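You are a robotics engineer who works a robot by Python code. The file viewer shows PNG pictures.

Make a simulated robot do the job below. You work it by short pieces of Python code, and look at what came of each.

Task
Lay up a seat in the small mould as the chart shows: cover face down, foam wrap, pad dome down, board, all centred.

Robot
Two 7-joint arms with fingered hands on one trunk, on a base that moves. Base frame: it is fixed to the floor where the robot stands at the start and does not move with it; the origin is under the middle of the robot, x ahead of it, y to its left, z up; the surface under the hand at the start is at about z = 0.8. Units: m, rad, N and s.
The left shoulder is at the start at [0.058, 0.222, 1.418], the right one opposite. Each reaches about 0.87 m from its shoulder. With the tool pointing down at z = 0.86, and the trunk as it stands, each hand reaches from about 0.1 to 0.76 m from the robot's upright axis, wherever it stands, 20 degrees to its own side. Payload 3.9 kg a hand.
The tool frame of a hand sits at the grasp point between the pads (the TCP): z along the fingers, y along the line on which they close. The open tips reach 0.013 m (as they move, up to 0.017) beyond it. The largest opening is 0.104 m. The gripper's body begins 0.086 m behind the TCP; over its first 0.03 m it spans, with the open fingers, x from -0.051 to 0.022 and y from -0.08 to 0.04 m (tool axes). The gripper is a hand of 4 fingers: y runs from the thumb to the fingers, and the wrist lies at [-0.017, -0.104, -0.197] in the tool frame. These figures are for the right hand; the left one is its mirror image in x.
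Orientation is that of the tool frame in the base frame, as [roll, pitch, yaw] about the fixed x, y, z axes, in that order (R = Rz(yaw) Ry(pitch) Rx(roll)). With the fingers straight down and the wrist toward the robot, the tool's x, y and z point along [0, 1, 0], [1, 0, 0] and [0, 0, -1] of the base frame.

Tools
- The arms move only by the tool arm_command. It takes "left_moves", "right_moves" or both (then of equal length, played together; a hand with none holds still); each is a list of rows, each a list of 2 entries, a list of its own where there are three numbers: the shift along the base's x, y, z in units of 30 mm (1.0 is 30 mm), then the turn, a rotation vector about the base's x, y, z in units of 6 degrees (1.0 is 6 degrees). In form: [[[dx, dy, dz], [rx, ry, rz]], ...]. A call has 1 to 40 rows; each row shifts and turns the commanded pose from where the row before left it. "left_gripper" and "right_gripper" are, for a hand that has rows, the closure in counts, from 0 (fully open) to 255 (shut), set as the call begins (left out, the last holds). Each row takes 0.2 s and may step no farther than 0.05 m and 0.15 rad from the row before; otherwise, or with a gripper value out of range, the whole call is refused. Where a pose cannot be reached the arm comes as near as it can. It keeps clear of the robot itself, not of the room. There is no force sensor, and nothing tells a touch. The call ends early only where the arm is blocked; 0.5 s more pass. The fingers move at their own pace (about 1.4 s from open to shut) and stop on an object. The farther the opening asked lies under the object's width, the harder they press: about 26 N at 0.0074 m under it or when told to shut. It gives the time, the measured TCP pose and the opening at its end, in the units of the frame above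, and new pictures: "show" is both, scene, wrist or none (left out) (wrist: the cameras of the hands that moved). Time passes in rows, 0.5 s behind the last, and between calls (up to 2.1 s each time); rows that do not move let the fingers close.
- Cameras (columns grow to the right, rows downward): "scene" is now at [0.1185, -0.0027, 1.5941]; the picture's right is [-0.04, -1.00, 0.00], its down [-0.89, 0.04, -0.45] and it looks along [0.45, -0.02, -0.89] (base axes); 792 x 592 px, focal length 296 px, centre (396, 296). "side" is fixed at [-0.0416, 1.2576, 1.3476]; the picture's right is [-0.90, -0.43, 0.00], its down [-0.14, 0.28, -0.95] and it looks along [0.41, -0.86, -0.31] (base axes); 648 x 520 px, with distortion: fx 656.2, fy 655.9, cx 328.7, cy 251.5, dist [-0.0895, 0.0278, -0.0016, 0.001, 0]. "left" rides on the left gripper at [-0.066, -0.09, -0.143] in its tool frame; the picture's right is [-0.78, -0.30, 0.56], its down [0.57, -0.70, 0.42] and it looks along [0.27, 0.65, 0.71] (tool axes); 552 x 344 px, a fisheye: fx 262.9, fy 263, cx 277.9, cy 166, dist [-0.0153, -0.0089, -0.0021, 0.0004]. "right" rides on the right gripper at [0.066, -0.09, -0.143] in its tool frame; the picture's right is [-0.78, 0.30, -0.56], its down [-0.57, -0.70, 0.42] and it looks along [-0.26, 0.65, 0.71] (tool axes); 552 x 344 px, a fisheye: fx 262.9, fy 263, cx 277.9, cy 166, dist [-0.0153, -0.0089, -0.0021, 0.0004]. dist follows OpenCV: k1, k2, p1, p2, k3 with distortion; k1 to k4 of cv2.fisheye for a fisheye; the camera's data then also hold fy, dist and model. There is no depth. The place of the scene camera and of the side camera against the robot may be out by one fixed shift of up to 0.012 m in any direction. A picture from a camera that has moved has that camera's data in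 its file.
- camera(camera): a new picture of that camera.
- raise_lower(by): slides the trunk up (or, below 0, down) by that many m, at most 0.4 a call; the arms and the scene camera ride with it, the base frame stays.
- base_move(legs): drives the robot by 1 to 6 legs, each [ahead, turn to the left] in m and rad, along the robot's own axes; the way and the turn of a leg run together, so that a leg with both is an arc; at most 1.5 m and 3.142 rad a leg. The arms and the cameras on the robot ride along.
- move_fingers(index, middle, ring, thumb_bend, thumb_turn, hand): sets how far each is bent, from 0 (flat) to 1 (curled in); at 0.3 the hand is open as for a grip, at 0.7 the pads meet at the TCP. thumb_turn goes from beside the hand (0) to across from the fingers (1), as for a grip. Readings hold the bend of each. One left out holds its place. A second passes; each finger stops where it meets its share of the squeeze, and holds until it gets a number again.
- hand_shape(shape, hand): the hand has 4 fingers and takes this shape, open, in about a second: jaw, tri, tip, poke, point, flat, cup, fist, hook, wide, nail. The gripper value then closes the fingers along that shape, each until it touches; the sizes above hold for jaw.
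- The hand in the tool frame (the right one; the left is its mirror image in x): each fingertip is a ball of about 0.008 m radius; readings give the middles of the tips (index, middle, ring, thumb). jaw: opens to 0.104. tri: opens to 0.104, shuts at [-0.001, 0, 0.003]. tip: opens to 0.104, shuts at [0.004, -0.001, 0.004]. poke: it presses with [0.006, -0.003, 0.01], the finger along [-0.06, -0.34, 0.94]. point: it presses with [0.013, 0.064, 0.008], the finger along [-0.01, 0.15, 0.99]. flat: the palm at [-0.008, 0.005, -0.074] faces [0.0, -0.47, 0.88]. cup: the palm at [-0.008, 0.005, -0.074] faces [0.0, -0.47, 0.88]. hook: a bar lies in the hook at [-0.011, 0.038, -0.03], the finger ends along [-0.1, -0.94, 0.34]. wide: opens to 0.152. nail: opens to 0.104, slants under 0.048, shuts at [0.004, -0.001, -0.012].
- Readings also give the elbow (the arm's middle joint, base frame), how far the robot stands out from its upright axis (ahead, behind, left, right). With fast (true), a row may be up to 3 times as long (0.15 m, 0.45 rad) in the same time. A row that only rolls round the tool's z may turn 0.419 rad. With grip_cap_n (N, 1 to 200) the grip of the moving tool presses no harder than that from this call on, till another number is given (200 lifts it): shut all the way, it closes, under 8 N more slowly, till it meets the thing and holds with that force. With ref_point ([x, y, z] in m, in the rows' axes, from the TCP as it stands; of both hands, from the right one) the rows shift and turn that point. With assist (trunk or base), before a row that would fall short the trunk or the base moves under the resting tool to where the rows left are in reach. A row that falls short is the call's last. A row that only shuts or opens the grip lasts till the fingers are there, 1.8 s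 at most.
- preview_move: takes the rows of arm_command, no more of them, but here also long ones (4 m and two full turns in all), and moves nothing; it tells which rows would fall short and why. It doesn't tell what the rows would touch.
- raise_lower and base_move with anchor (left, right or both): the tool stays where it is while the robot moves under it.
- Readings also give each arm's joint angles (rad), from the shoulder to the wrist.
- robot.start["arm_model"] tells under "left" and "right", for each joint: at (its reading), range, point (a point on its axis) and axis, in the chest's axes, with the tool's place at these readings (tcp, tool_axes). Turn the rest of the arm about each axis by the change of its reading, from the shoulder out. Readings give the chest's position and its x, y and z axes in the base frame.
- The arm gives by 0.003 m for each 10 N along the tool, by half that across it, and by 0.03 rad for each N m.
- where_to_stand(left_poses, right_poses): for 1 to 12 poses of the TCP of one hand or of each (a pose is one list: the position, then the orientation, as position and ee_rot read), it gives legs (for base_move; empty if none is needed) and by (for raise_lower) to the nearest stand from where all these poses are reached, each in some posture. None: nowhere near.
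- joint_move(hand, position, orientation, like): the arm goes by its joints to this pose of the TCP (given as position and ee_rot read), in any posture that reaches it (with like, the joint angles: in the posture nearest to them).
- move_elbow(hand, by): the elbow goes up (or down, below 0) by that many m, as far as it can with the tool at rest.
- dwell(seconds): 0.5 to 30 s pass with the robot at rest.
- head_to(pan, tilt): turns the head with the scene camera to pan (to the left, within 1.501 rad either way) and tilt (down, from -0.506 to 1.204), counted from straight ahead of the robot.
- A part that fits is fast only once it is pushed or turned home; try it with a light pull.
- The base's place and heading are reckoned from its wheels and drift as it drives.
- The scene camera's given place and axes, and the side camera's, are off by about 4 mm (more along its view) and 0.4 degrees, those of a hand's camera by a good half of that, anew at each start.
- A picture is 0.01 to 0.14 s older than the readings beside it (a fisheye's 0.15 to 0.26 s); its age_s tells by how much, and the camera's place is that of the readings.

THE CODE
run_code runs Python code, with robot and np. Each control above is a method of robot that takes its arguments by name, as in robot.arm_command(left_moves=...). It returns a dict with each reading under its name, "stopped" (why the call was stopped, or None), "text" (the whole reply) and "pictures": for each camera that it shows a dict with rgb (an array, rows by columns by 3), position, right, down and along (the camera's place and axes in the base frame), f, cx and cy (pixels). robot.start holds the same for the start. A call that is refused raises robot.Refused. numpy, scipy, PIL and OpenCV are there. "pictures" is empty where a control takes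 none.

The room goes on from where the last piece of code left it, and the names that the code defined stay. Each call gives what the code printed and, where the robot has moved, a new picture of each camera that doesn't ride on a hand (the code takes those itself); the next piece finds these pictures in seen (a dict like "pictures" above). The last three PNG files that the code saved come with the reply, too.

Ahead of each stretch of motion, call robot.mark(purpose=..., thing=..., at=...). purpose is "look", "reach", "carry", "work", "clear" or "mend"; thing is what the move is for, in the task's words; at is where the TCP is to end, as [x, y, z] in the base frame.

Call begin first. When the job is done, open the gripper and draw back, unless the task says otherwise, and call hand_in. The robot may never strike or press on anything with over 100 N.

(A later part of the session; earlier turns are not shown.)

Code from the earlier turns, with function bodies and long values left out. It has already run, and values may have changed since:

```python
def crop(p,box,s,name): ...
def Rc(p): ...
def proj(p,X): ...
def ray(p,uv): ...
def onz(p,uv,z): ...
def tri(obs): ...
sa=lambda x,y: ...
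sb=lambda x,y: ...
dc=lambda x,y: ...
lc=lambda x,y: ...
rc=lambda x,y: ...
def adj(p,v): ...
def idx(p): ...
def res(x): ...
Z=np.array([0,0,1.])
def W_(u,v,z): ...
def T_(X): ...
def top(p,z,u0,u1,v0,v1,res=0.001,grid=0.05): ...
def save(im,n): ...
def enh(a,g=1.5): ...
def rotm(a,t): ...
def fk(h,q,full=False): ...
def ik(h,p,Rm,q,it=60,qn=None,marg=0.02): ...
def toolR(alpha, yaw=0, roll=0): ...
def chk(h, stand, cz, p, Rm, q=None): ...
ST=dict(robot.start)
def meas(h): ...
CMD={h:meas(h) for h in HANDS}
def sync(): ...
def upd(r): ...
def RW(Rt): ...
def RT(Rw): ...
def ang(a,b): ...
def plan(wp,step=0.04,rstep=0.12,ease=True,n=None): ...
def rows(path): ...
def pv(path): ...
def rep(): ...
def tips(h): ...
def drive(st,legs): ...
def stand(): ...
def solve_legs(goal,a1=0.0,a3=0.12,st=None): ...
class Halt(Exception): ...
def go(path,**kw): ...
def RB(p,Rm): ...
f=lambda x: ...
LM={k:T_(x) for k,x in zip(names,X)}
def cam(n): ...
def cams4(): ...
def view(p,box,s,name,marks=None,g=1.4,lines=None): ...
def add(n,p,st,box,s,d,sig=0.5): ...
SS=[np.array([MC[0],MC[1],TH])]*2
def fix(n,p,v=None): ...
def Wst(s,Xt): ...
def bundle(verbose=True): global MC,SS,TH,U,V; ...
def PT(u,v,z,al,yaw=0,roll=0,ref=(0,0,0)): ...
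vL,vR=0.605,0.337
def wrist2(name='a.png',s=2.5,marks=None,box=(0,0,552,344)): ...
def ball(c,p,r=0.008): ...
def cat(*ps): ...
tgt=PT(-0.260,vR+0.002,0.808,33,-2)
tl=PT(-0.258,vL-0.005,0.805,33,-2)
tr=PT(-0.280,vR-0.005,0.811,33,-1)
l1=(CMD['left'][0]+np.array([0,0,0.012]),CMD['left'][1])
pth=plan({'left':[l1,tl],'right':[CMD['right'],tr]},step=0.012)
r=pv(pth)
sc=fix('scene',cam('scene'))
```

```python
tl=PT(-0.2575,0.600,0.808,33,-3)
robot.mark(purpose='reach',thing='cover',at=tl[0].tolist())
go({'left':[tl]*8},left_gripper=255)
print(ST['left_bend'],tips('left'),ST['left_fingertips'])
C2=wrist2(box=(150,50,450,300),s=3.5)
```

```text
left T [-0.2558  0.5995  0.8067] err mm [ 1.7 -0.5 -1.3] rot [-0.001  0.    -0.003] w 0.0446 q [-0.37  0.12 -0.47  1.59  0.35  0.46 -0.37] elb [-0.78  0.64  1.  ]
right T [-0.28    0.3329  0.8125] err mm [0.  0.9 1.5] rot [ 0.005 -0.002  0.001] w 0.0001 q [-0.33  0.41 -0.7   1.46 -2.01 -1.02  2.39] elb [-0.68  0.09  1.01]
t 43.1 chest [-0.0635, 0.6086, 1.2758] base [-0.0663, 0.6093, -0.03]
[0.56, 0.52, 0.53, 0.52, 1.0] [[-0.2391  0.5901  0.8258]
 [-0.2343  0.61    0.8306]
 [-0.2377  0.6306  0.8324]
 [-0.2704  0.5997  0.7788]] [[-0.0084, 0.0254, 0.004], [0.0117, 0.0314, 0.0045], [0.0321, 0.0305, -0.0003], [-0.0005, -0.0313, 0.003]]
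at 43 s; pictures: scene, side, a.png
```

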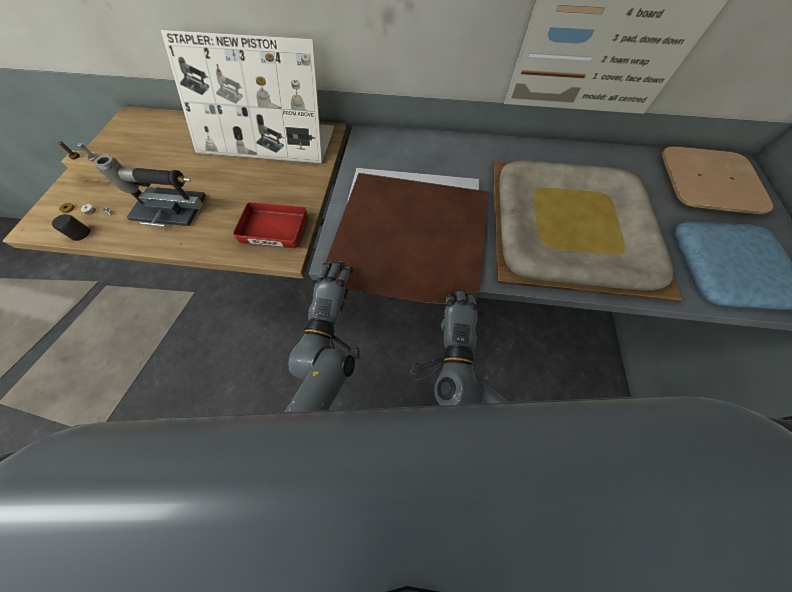

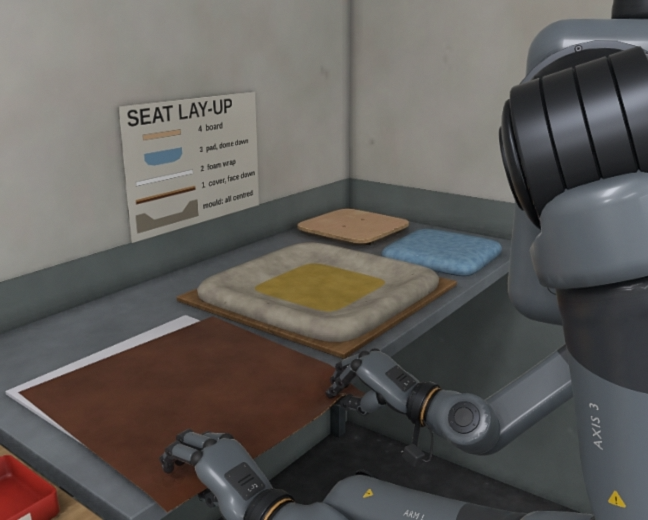

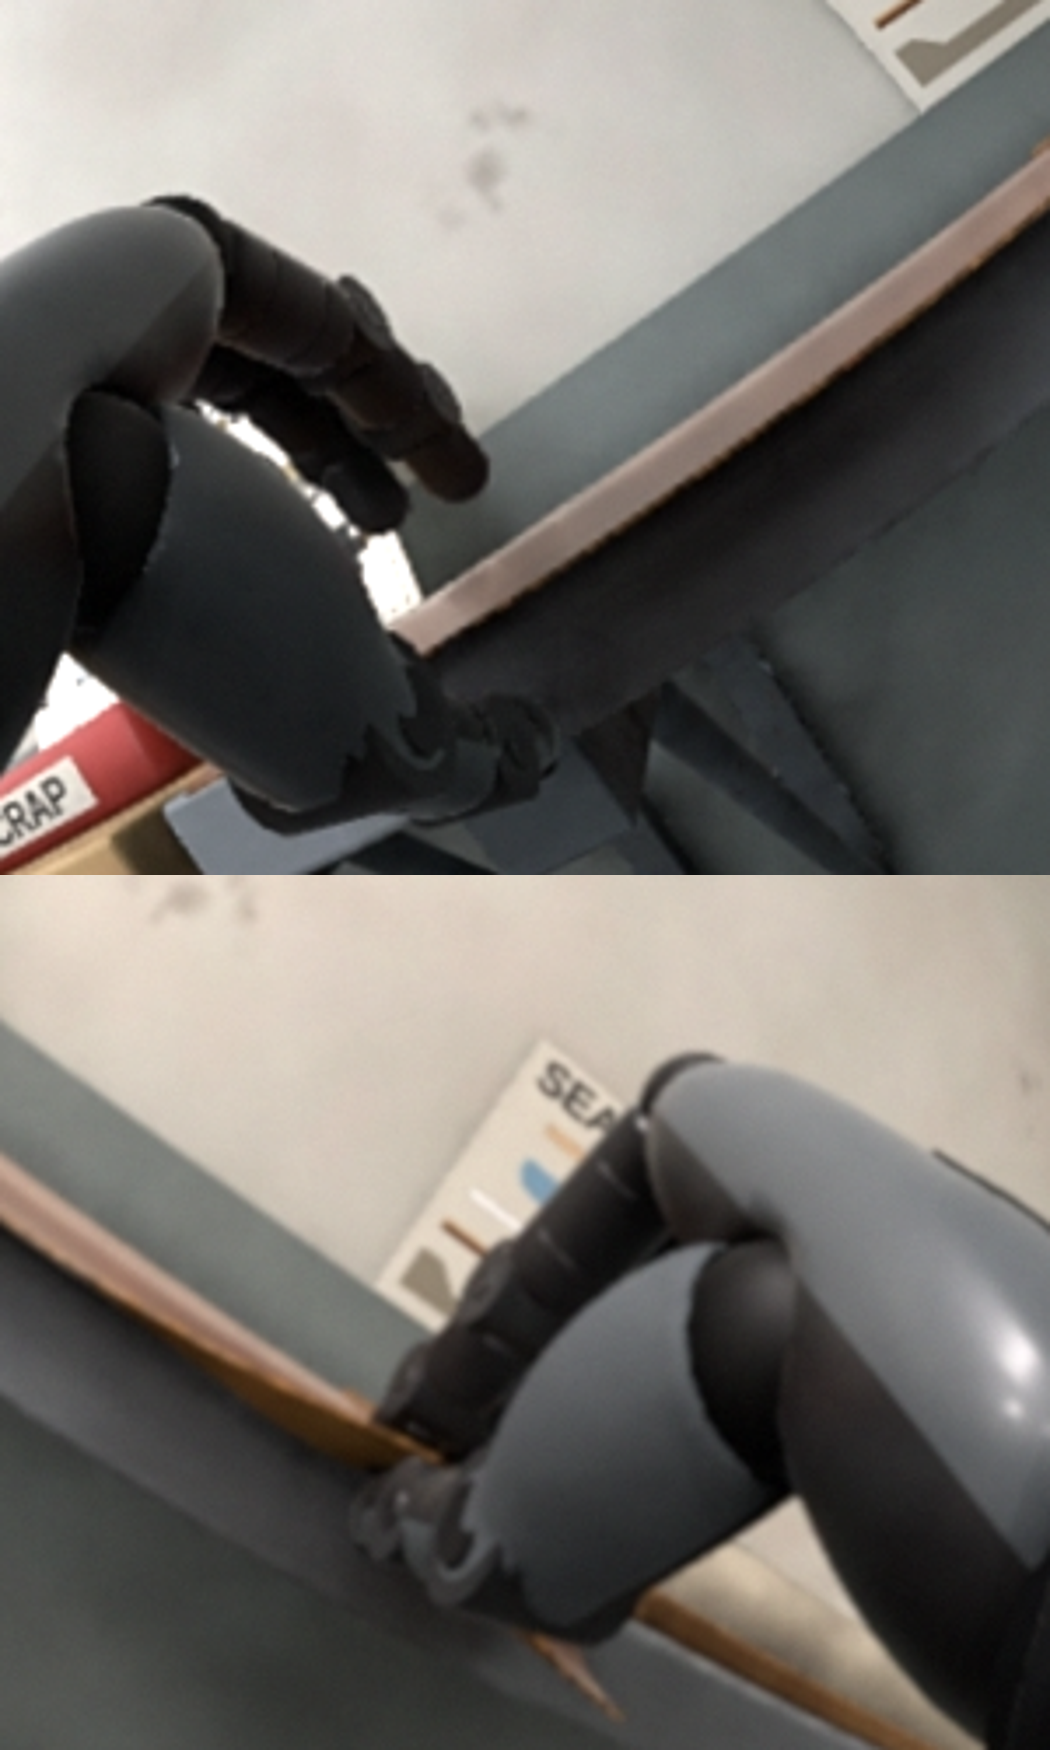

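```python
def settle(hs,w=0.003,maxn=4,n=4):
    for i in range(maxn):
        if all(ST[h+'_grip_width']<w for h in hs): break
        upd(robot.arm_command(**rows({h:[CMD[h]]*n for h in hs})))
        print(ST['time_s'],[(ST[h+'_grip_width'],ST[h+'_bend']) for h in hs])
settle(['left'],n=6)
rep();print(tips('left'),ST['left_fingertips'])
C2=wrist2(box=(150,50,450,300),s=3.5)
```

```text
46.3 [(0.0002, [0.67, 0.71, 0.72, 0.7, 1.0])]
left T [-0.2555  0.6002  0.8124] err mm [2.  0.2 4.4] rot [-0.003 -0.007 -0.003] w 0.0002 q [-0.37  0.12 -0.47  1.59  0.35  0.47 -0.37] elb [-0.78  0.64  1.  ]
right T [-0.2805  0.3328  0.8127] err mm [-0.5  0.8  1.7] rot [ 0.006 -0.002  0.001] w 0.0001 q [-0.33  0.41 -0.7   1.46 -2.01 -1.02  2.39] elb [-0.68  0.09  1.01]
t 46.3 chest [-0.0639, 0.608, 1.2756] base [-0.0663, 0.6093, -0.03]
[[-0.249   0.5933  0.8146]
 [-0.2486  0.6104  0.8125]
 [-0.2534  0.6293  0.8132]
 [-0.257   0.6002  0.804 ]] [[-0.0066, 0.0055, 0.0046], [0.0105, 0.0035, 0.0053], [0.0291, 0.001, -0.0001], [-0.0001, -0.0079, 0.0032]]
at 46 s; pictures: scene, side, a.png
```

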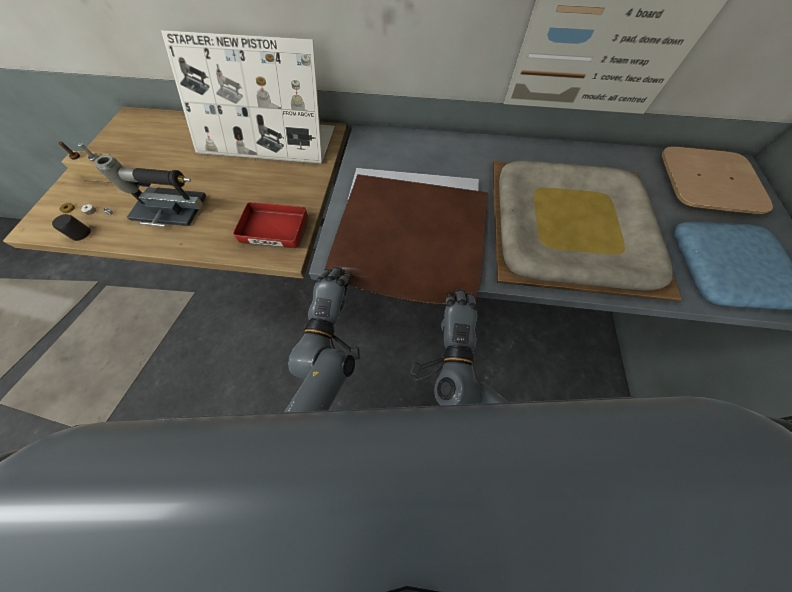

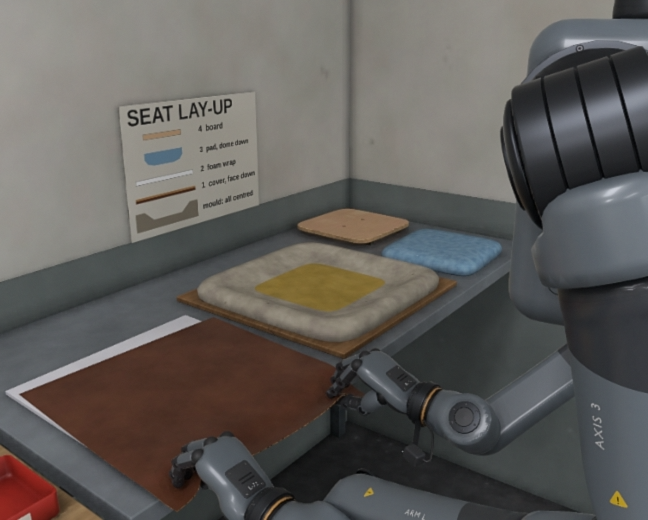

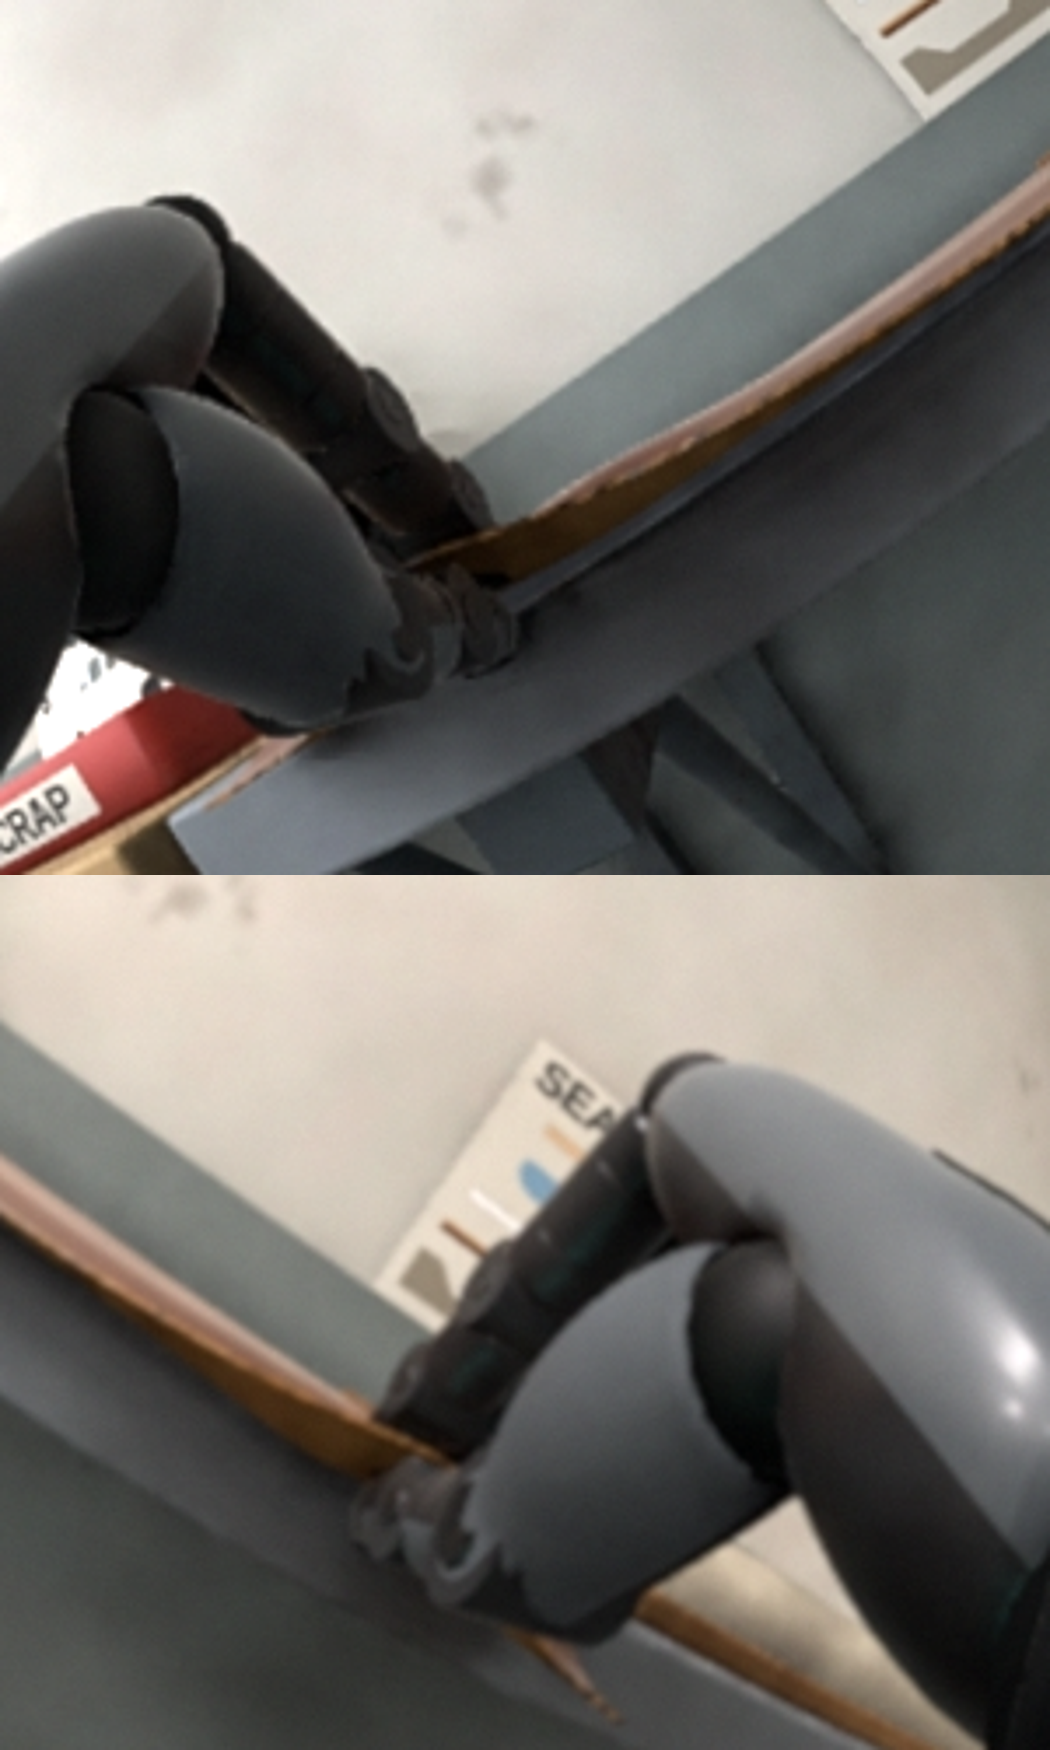

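```python
tl=PT(-0.2555-0.056,0.600,0.818,36,-4);tr=PT(-0.280-0.056,0.333,0.818,36,-3)
robot.mark(purpose='carry',thing='cover',at=tl[0].tolist())
pth=plan({'left':[tl],'right':[tr]},step=0.012);r=pv(pth)
assert 'every row is in reach' in r
go(pth)
C2=wrist2(box=(150,50,450,300),s=3.5)
sc=fix('scene',cam('scene'));save(top(sc,0.805,-0.4,0.25,0.15,0.8,0.0008),'b.png')
```

```text
6 rows: every row is in reach
left fingertips at the last pose, as now bent (base frame): [[0.388, 0.71, 0.82], [0.391, 0.727, 0.818], [0.391, 0.746, 0.819], [0.38, 0.719, 0.81]]
right fingertips at the last pose, as now bent (base frame): [[0.31, 0.467, 0.815], [0.307, 0.449, 0.816], [0.301, 0.433, 0.818], [0.3, 0.463, 0.806]]
left T [-0.309   0.5988  0.8177] err mm [ 2.5 -1.2 -0.3] rot [ 0.002  0.002 -0.002] w 0.0002 q [-0.55  0.17 -0.49  1.77  0.31  0.4  -0.36] elb [-0.84  0.65  1.02]
right T [-0.3367  0.3336  0.8202] err mm [-0.7  0.6  2.2] rot [ 0.004 -0.001 -0.005] w 0.0001 q [-0.47  0.42 -0.75  1.58 -2.   -1.07  2.31] elb [-0.73  0.09  1.02]
t 48.5 chest [-0.0637, 0.6084, 1.2753] base [-0.0663, 0.6093, -0.03]
at 49 s; pictures: scene, side, a.png, b.png
```

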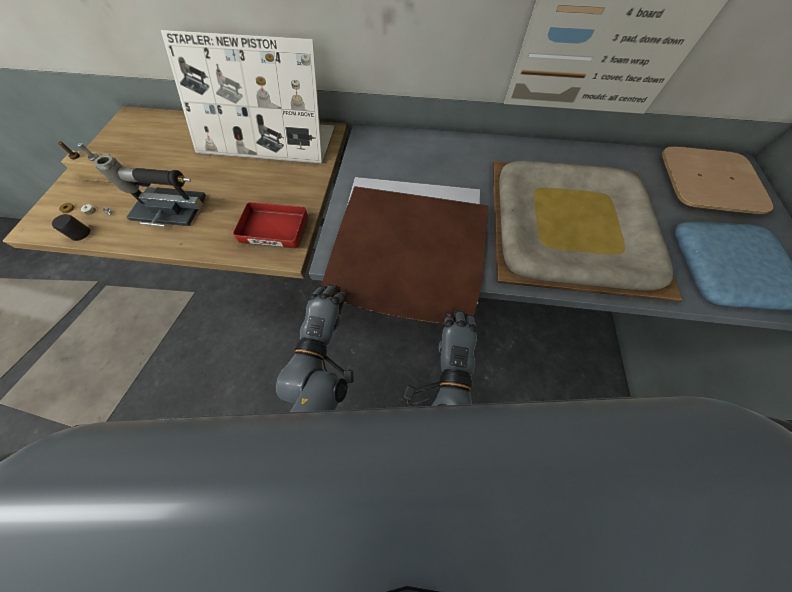

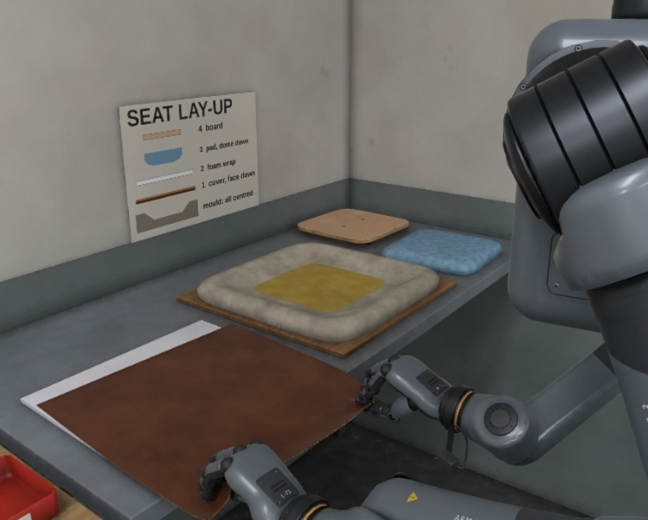

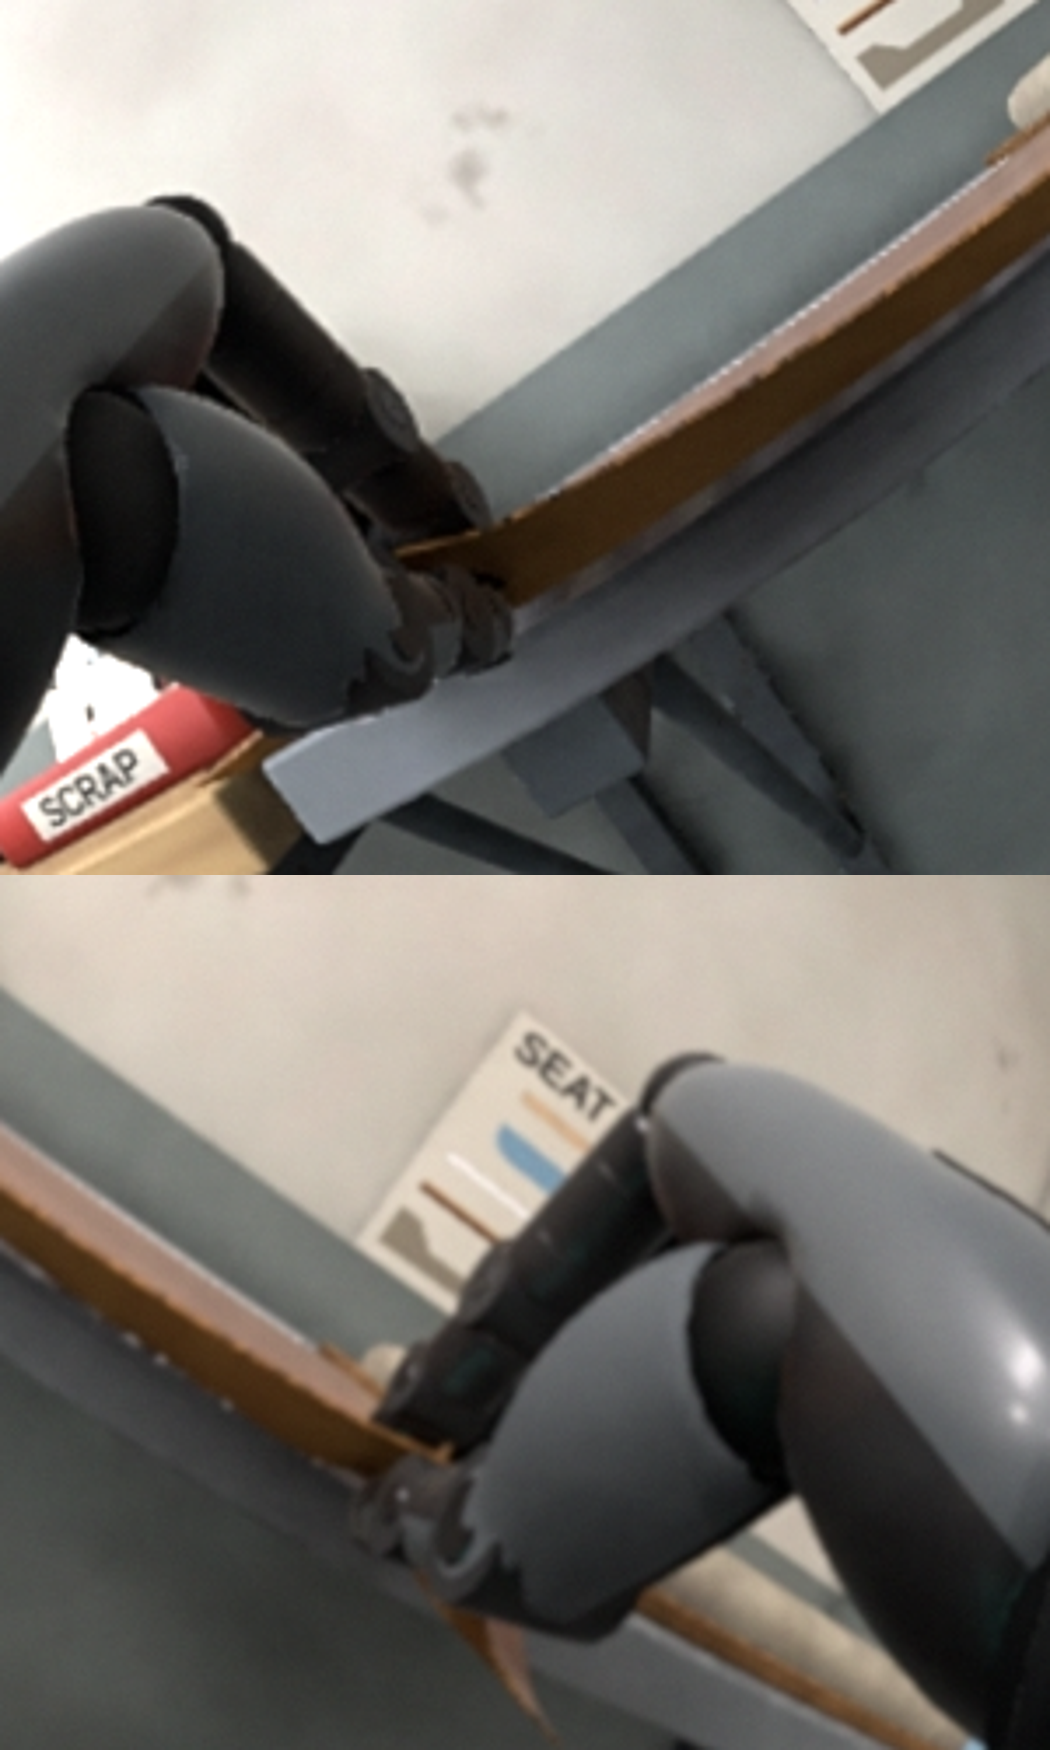

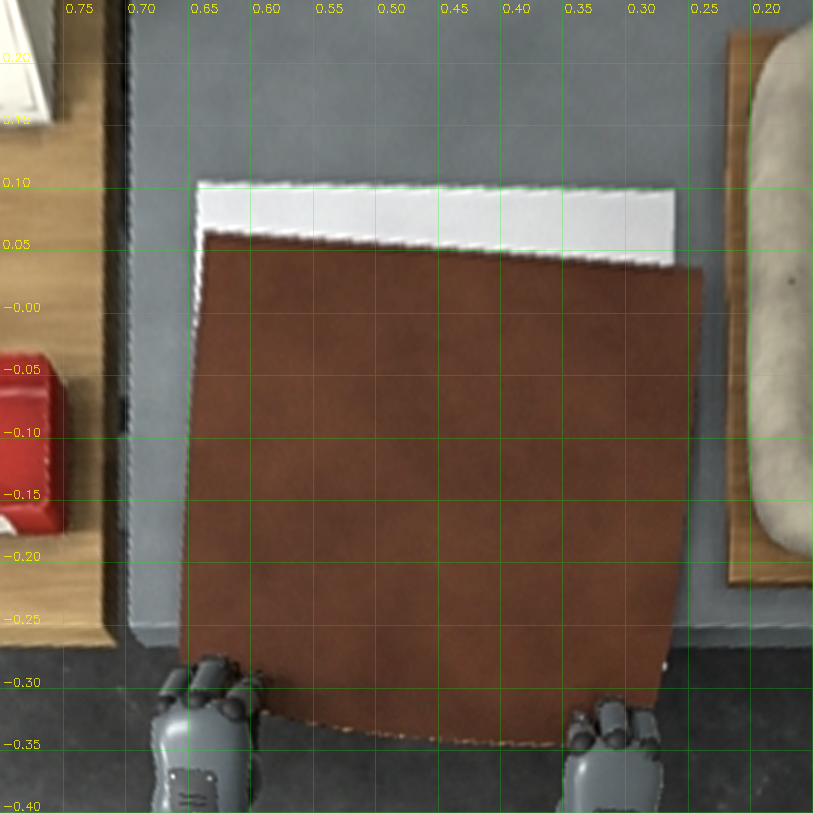

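```python
def pair(u,v,z,al,yaw,half=0.134,hy=None):
    c,s=np.cos(np.radians(yaw)),np.sin(np.radians(yaw));hy=yaw if hy is None else hy
    return PT(u-s*half,v+c*half,z,al,hy),PT(u+s*half,v-c*half,z,al,hy)
def pairs(L_):
    ps=[pair(*a) for a in L_];return {'left':[p[0] for p in ps],'right':[p[1] for p in ps]}
wp=pairs([(-0.317,0.466,0.865,42,-5.5,0.1335),(-0.280,0.463,0.915,48,-5.5,0.1335),(-0.165,0.453,1.03,55,-5,0.1335)])
robot.mark(purpose='carry',thing='cover',at=wp['left'][-1][0].tolist())
pth=plan(wp,step=0.028);r=pv(pth)
assert 'every row is in reach' in r
go(pth)
C2=wrist2(s=2)
```

```text
11 rows: every row is in reach
left fingertips at the last pose, as now bent (base frame): [[0.54, 0.666, 1.029], [0.544, 0.684, 1.028], [0.544, 0.702, 1.031], [0.532, 0.676, 1.024]]
right fingertips at the last pose, as now bent (base frame): [[0.464, 0.425, 1.028], [0.457, 0.408, 1.027], [0.453, 0.39, 1.03], [0.451, 0.422, 1.021]]
left T [-0.1518  0.5856  1.0316] err mm [ 1.6 -0.3  1.6] rot [-0.004  0.003 -0.005] w 0.0002 q [ 0.05  0.17 -0.46  2.05 -0.2  -0.82  0.38] elb [-0.66  0.68  0.99]
right T [-0.1773  0.3215  1.0302] err mm [-0.6  1.5  0.2] rot [ 0.002 -0.003 -0.002] w 0.0001 q [-0.15  0.23 -0.53  2.18 -0.79 -1.05  0.91] elb [-0.64  0.14  0.99]
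t 51.3 chest [-0.0639, 0.6083, 1.2757] base [-0.0663, 0.6093, -0.03]
at 51 s; pictures: scene, side, a.png
```

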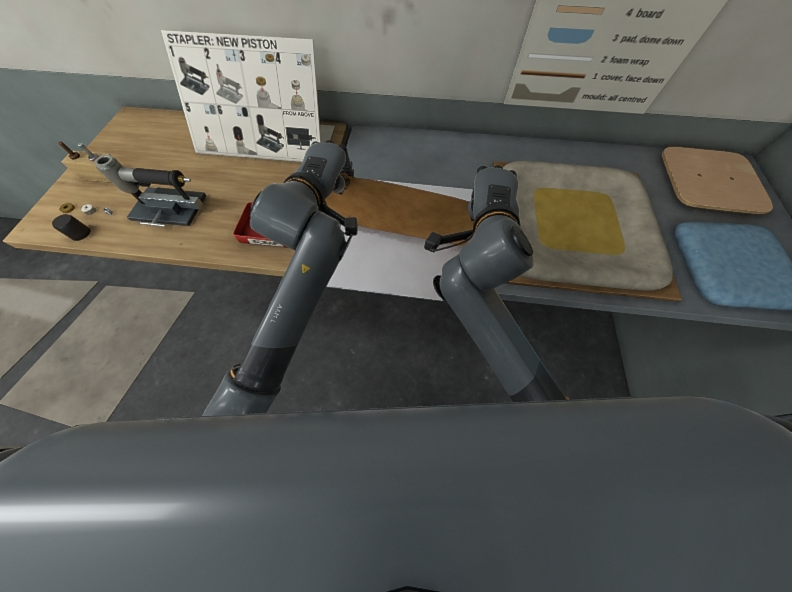

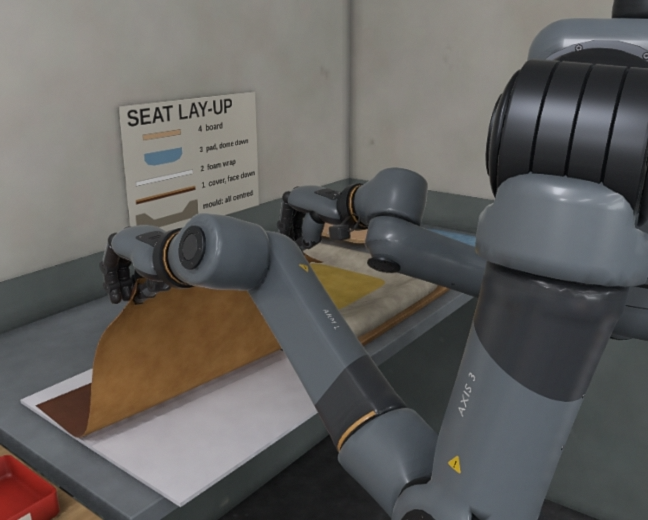

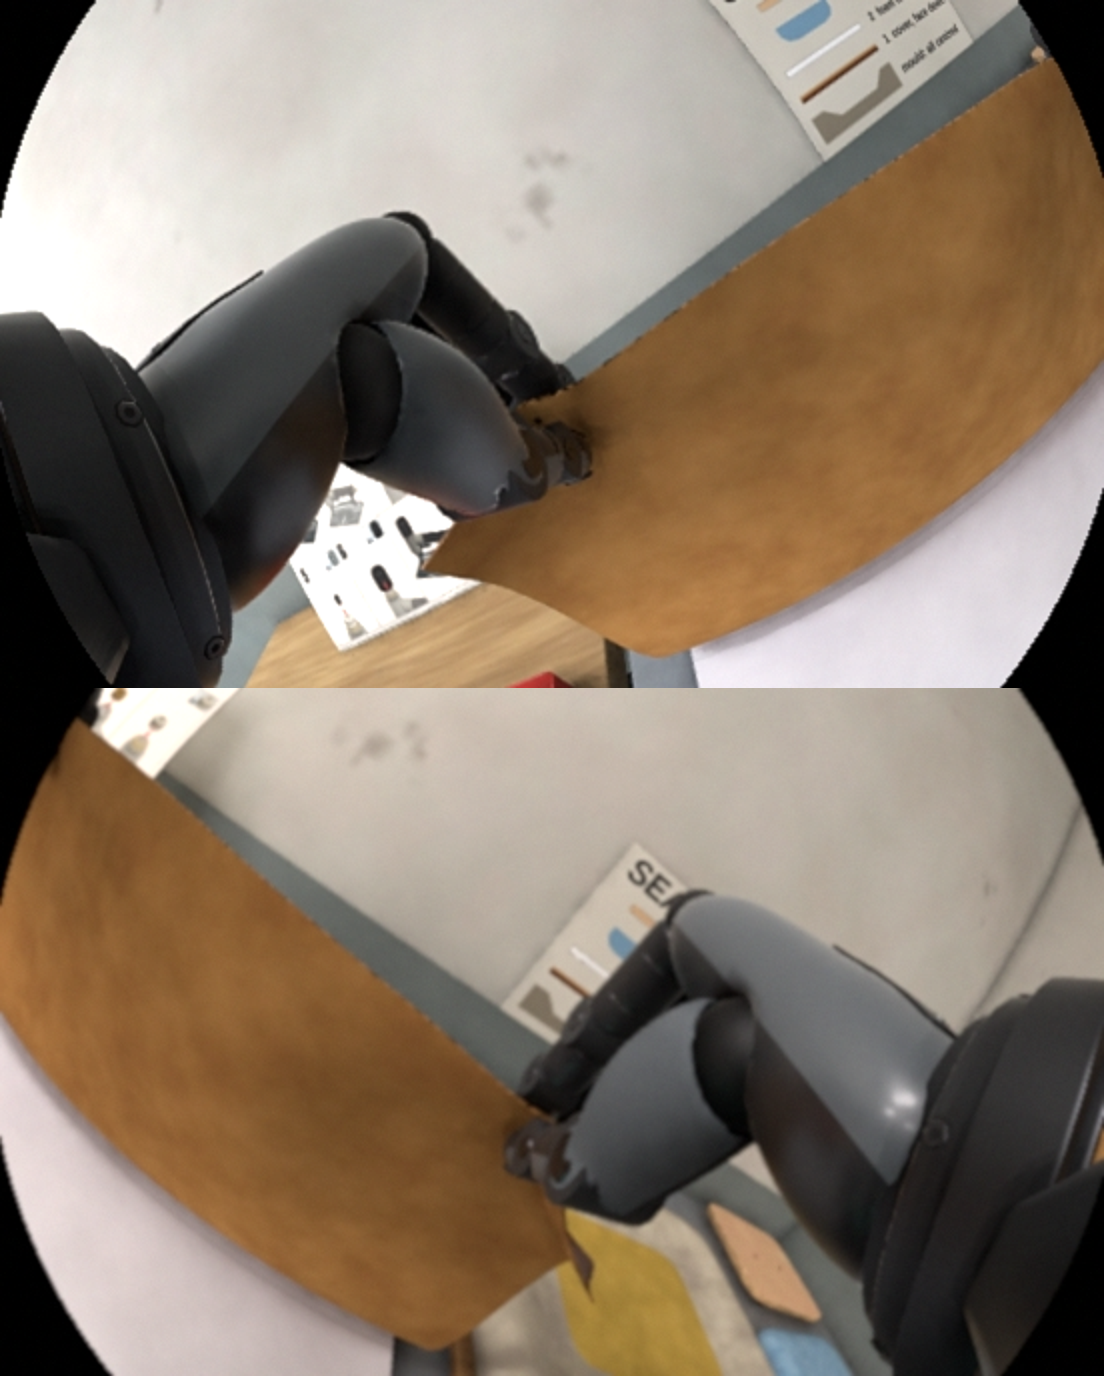

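```python
wp=pairs([(-0.085,0.447,1.12,56,-5,0.1335),(-0.075,0.447,1.205,56,-3,0.1335),(-0.15,0.455,1.255,56,4,0.1335),(-0.225,0.467,1.26,56,11,0.1335)])
robot.mark(purpose='carry',thing='cover',at=wp['left'][-1][0].tolist())
pth=plan(wp,step=0.028);r=pv(pth)
assert 'every row is in reach' in r
go(pth)
C2=wrist2(s=2)
print(ST['stands out'])
```

```text
16 rows: every row is in reach
left fingertips at the last pose, as now bent (base frame): [[0.45, 0.698, 1.26], [0.446, 0.716, 1.258], [0.443, 0.734, 1.261], [0.438, 0.705, 1.254]]
right fingertips at the last pose, as now bent (base frame): [[0.442, 0.445, 1.258], [0.439, 0.427, 1.257], [0.441, 0.409, 1.261], [0.431, 0.439, 1.251]]
left T [-0.2481  0.5976  1.2606] err mm [ 2.3 -0.5  0.6] rot [-0.003  0.001 -0.002] w 0.0002 q [ 0.57  0.22 -0.49  2.46 -0.3  -1.83  0.57] elb [-0.51  0.7   1.05]
right T [-0.2004  0.3379  1.261 ] err mm [-0.8  2.   1. ] rot [ 0.001  0.009 -0.004] w 0.0001 q [ 0.49  0.16 -0.3   2.51 -0.19 -1.76  0.36] elb [-0.45  0.2   1.04]
t 55.1 chest [-0.0633, 0.6085, 1.2753] base [-0.0663, 0.6093, -0.03]
[0.531, 0.236, 0.332, 0.315]
at 55 s; pictures: scene, side, a.png
```

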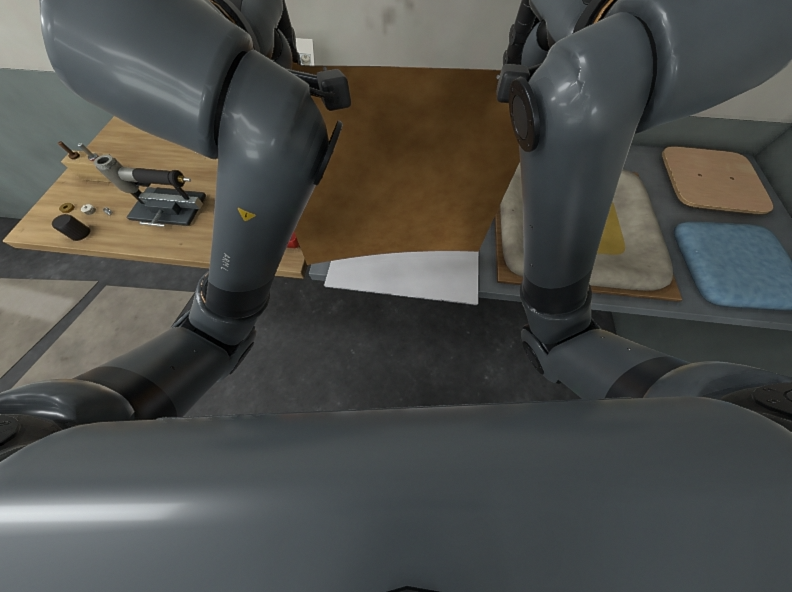

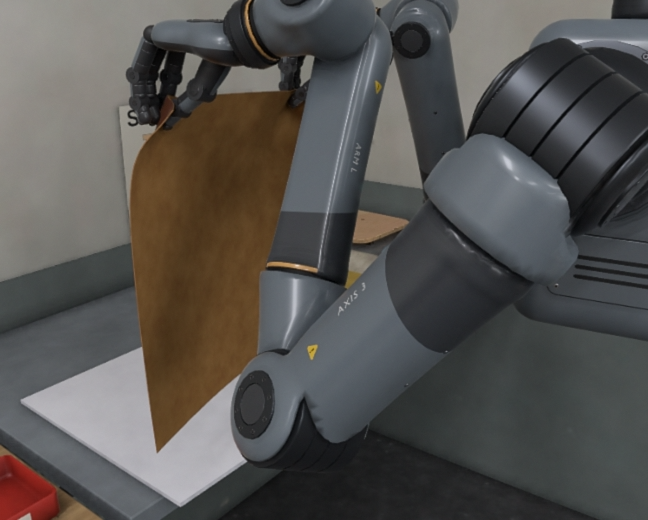

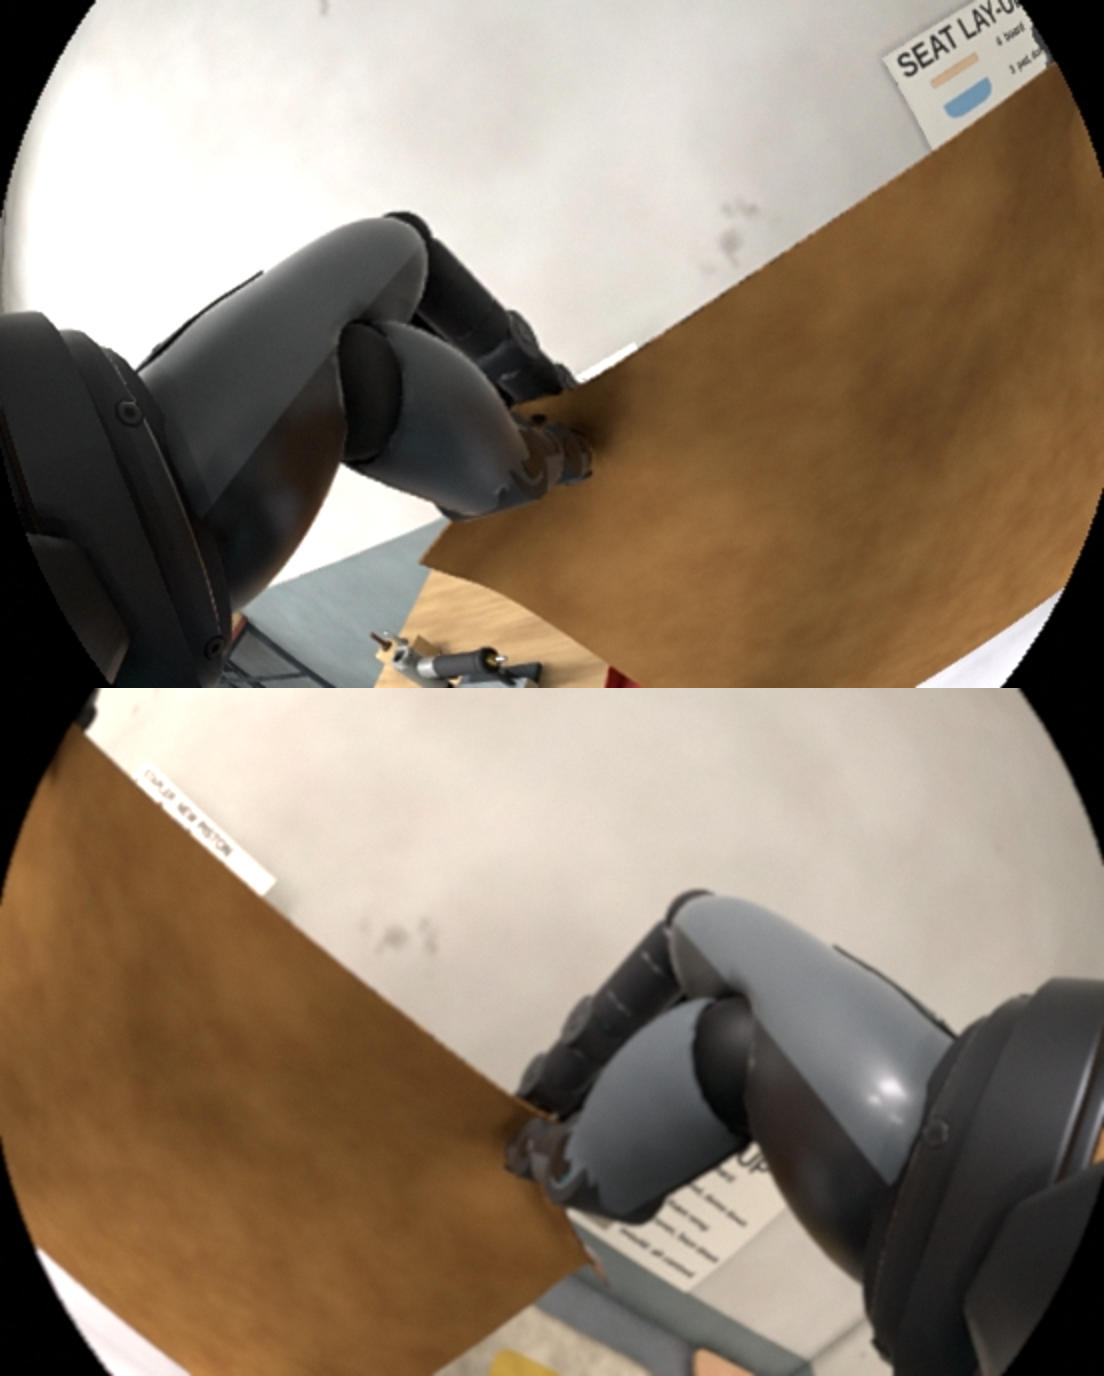

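```python
C3=cams4();sc=fix('scene',C3['scene']);sd=fix('side',C3['side'])
def sidew(uv): return (sd,np.array(uv,float))
def triT(obs):
    # obs: (corrected pic, uv, stand index); result in table coords
    ps=[]
    for p,uv,st in obs:
        s=SS[st];Rm=rotm(Z,-s[2]);q=dict(p);q['position']=Rm@(p['position']-np.array([s[0],s[1],0]))
        for a in('right','down','along'):q[a]=Rm@p[a]
        ps.append((q,np.array(uv,float)))
    return tri(ps)
def onzT(p,uv,z,st=-1):
    s=SS[st];return rotm(Z,-s[2])@(onz(p,uv,z)-np.array([s[0],s[1],0]))
print('bottom left corner',triT([(sc,(312,262),-1),(sd,(157,452),0)]))
print('wrap NL',triT([(sc,(324,286),-1),(sd,(180,504),0)]),onzT(sc,(477.5,303.5),0.804))
B0=(-0.765,0.04,-2)
legs=solve_legs(B0,a3=0.0);print(legs)
robot.mark(purpose='carry',thing='cover',at=W_(-0.25,0.134,1.26).tolist())
r=upd(robot.base_move(legs=legs));sync();print(stand());rep()
```

```text
bottom left corner (array([-0.2646,  0.663 ,  0.8833]), array([ 0.1067,  0.4197, -0.1773, -0.1358]))
wrap NL (array([-0.2803,  0.6494,  0.8063]), array([-0.2289, -0.9242,  0.3848,  0.2562])) [-0.2848  0.2672  0.804 ]
[[0.0, -1.8232999196230604], [0.36986589648737106, 0.0], [0.0, 1.6285264001474822]]
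[-0.7466  0.029  -2.7578]
left T [-0.2357  0.12    1.2606] err mm [0. 0. 0.] rot [0. 0. 0.] w 0.0002 q [ 0.57  0.22 -0.49  2.46 -0.3  -1.83  0.57] elb [-0.48  0.28  1.05]
right T [-0.2437 -0.1454  1.2605] err mm [0. 0. 0.] rot [0. 0. 0.] w 0.0001 q [ 0.48  0.15 -0.3   2.51 -0.2  -1.76  0.35] elb [-0.52 -0.22  1.04]
t 67.3 chest [-0.1517, 0.244, 1.2759] base [-0.1534, 0.2398, -0.238]
at 67 s; pictures: scene, side
```

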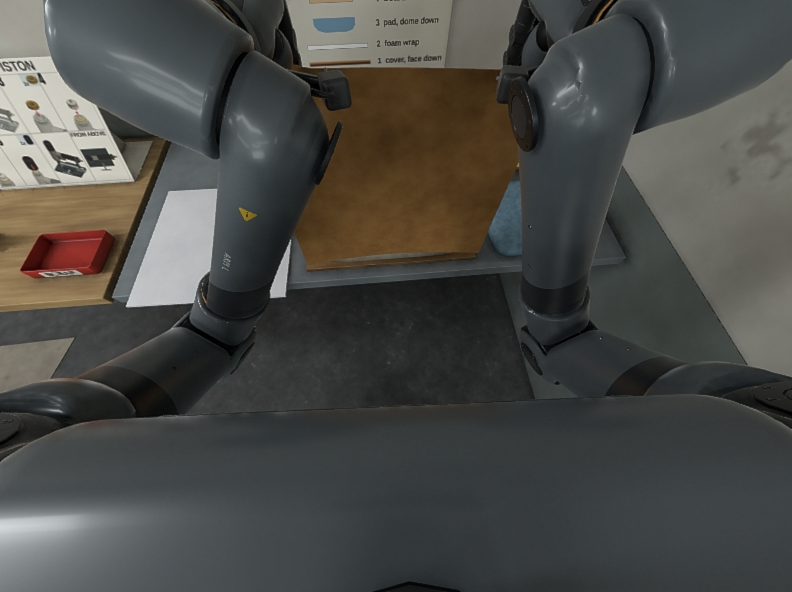

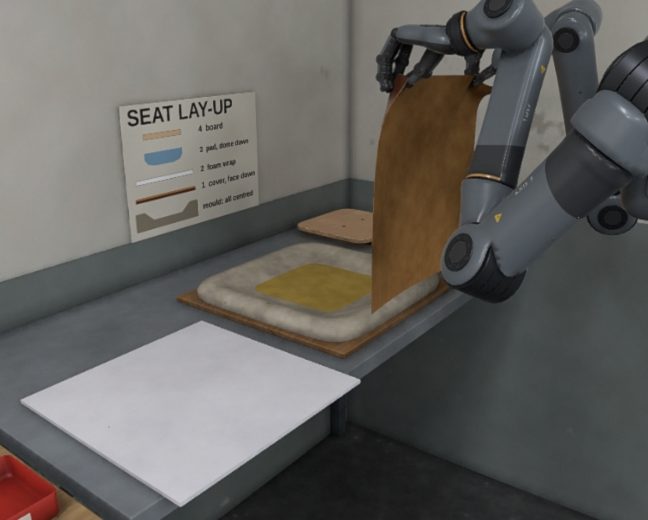

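```python
C4=cams4()
view(fix('scene',C4['scene']),(90,170,650,320),3.2,'a.png',list(LM.values()),g=1.7)
view(fix('side',C4['side']),(0,300,380,520),4.5,'b.png',g=1.3)
C2=wrist2('c.png',s=2,marks=list(LM.values()))
```

```text
at 68 s; pictures: a.png, b.png, c.png
```

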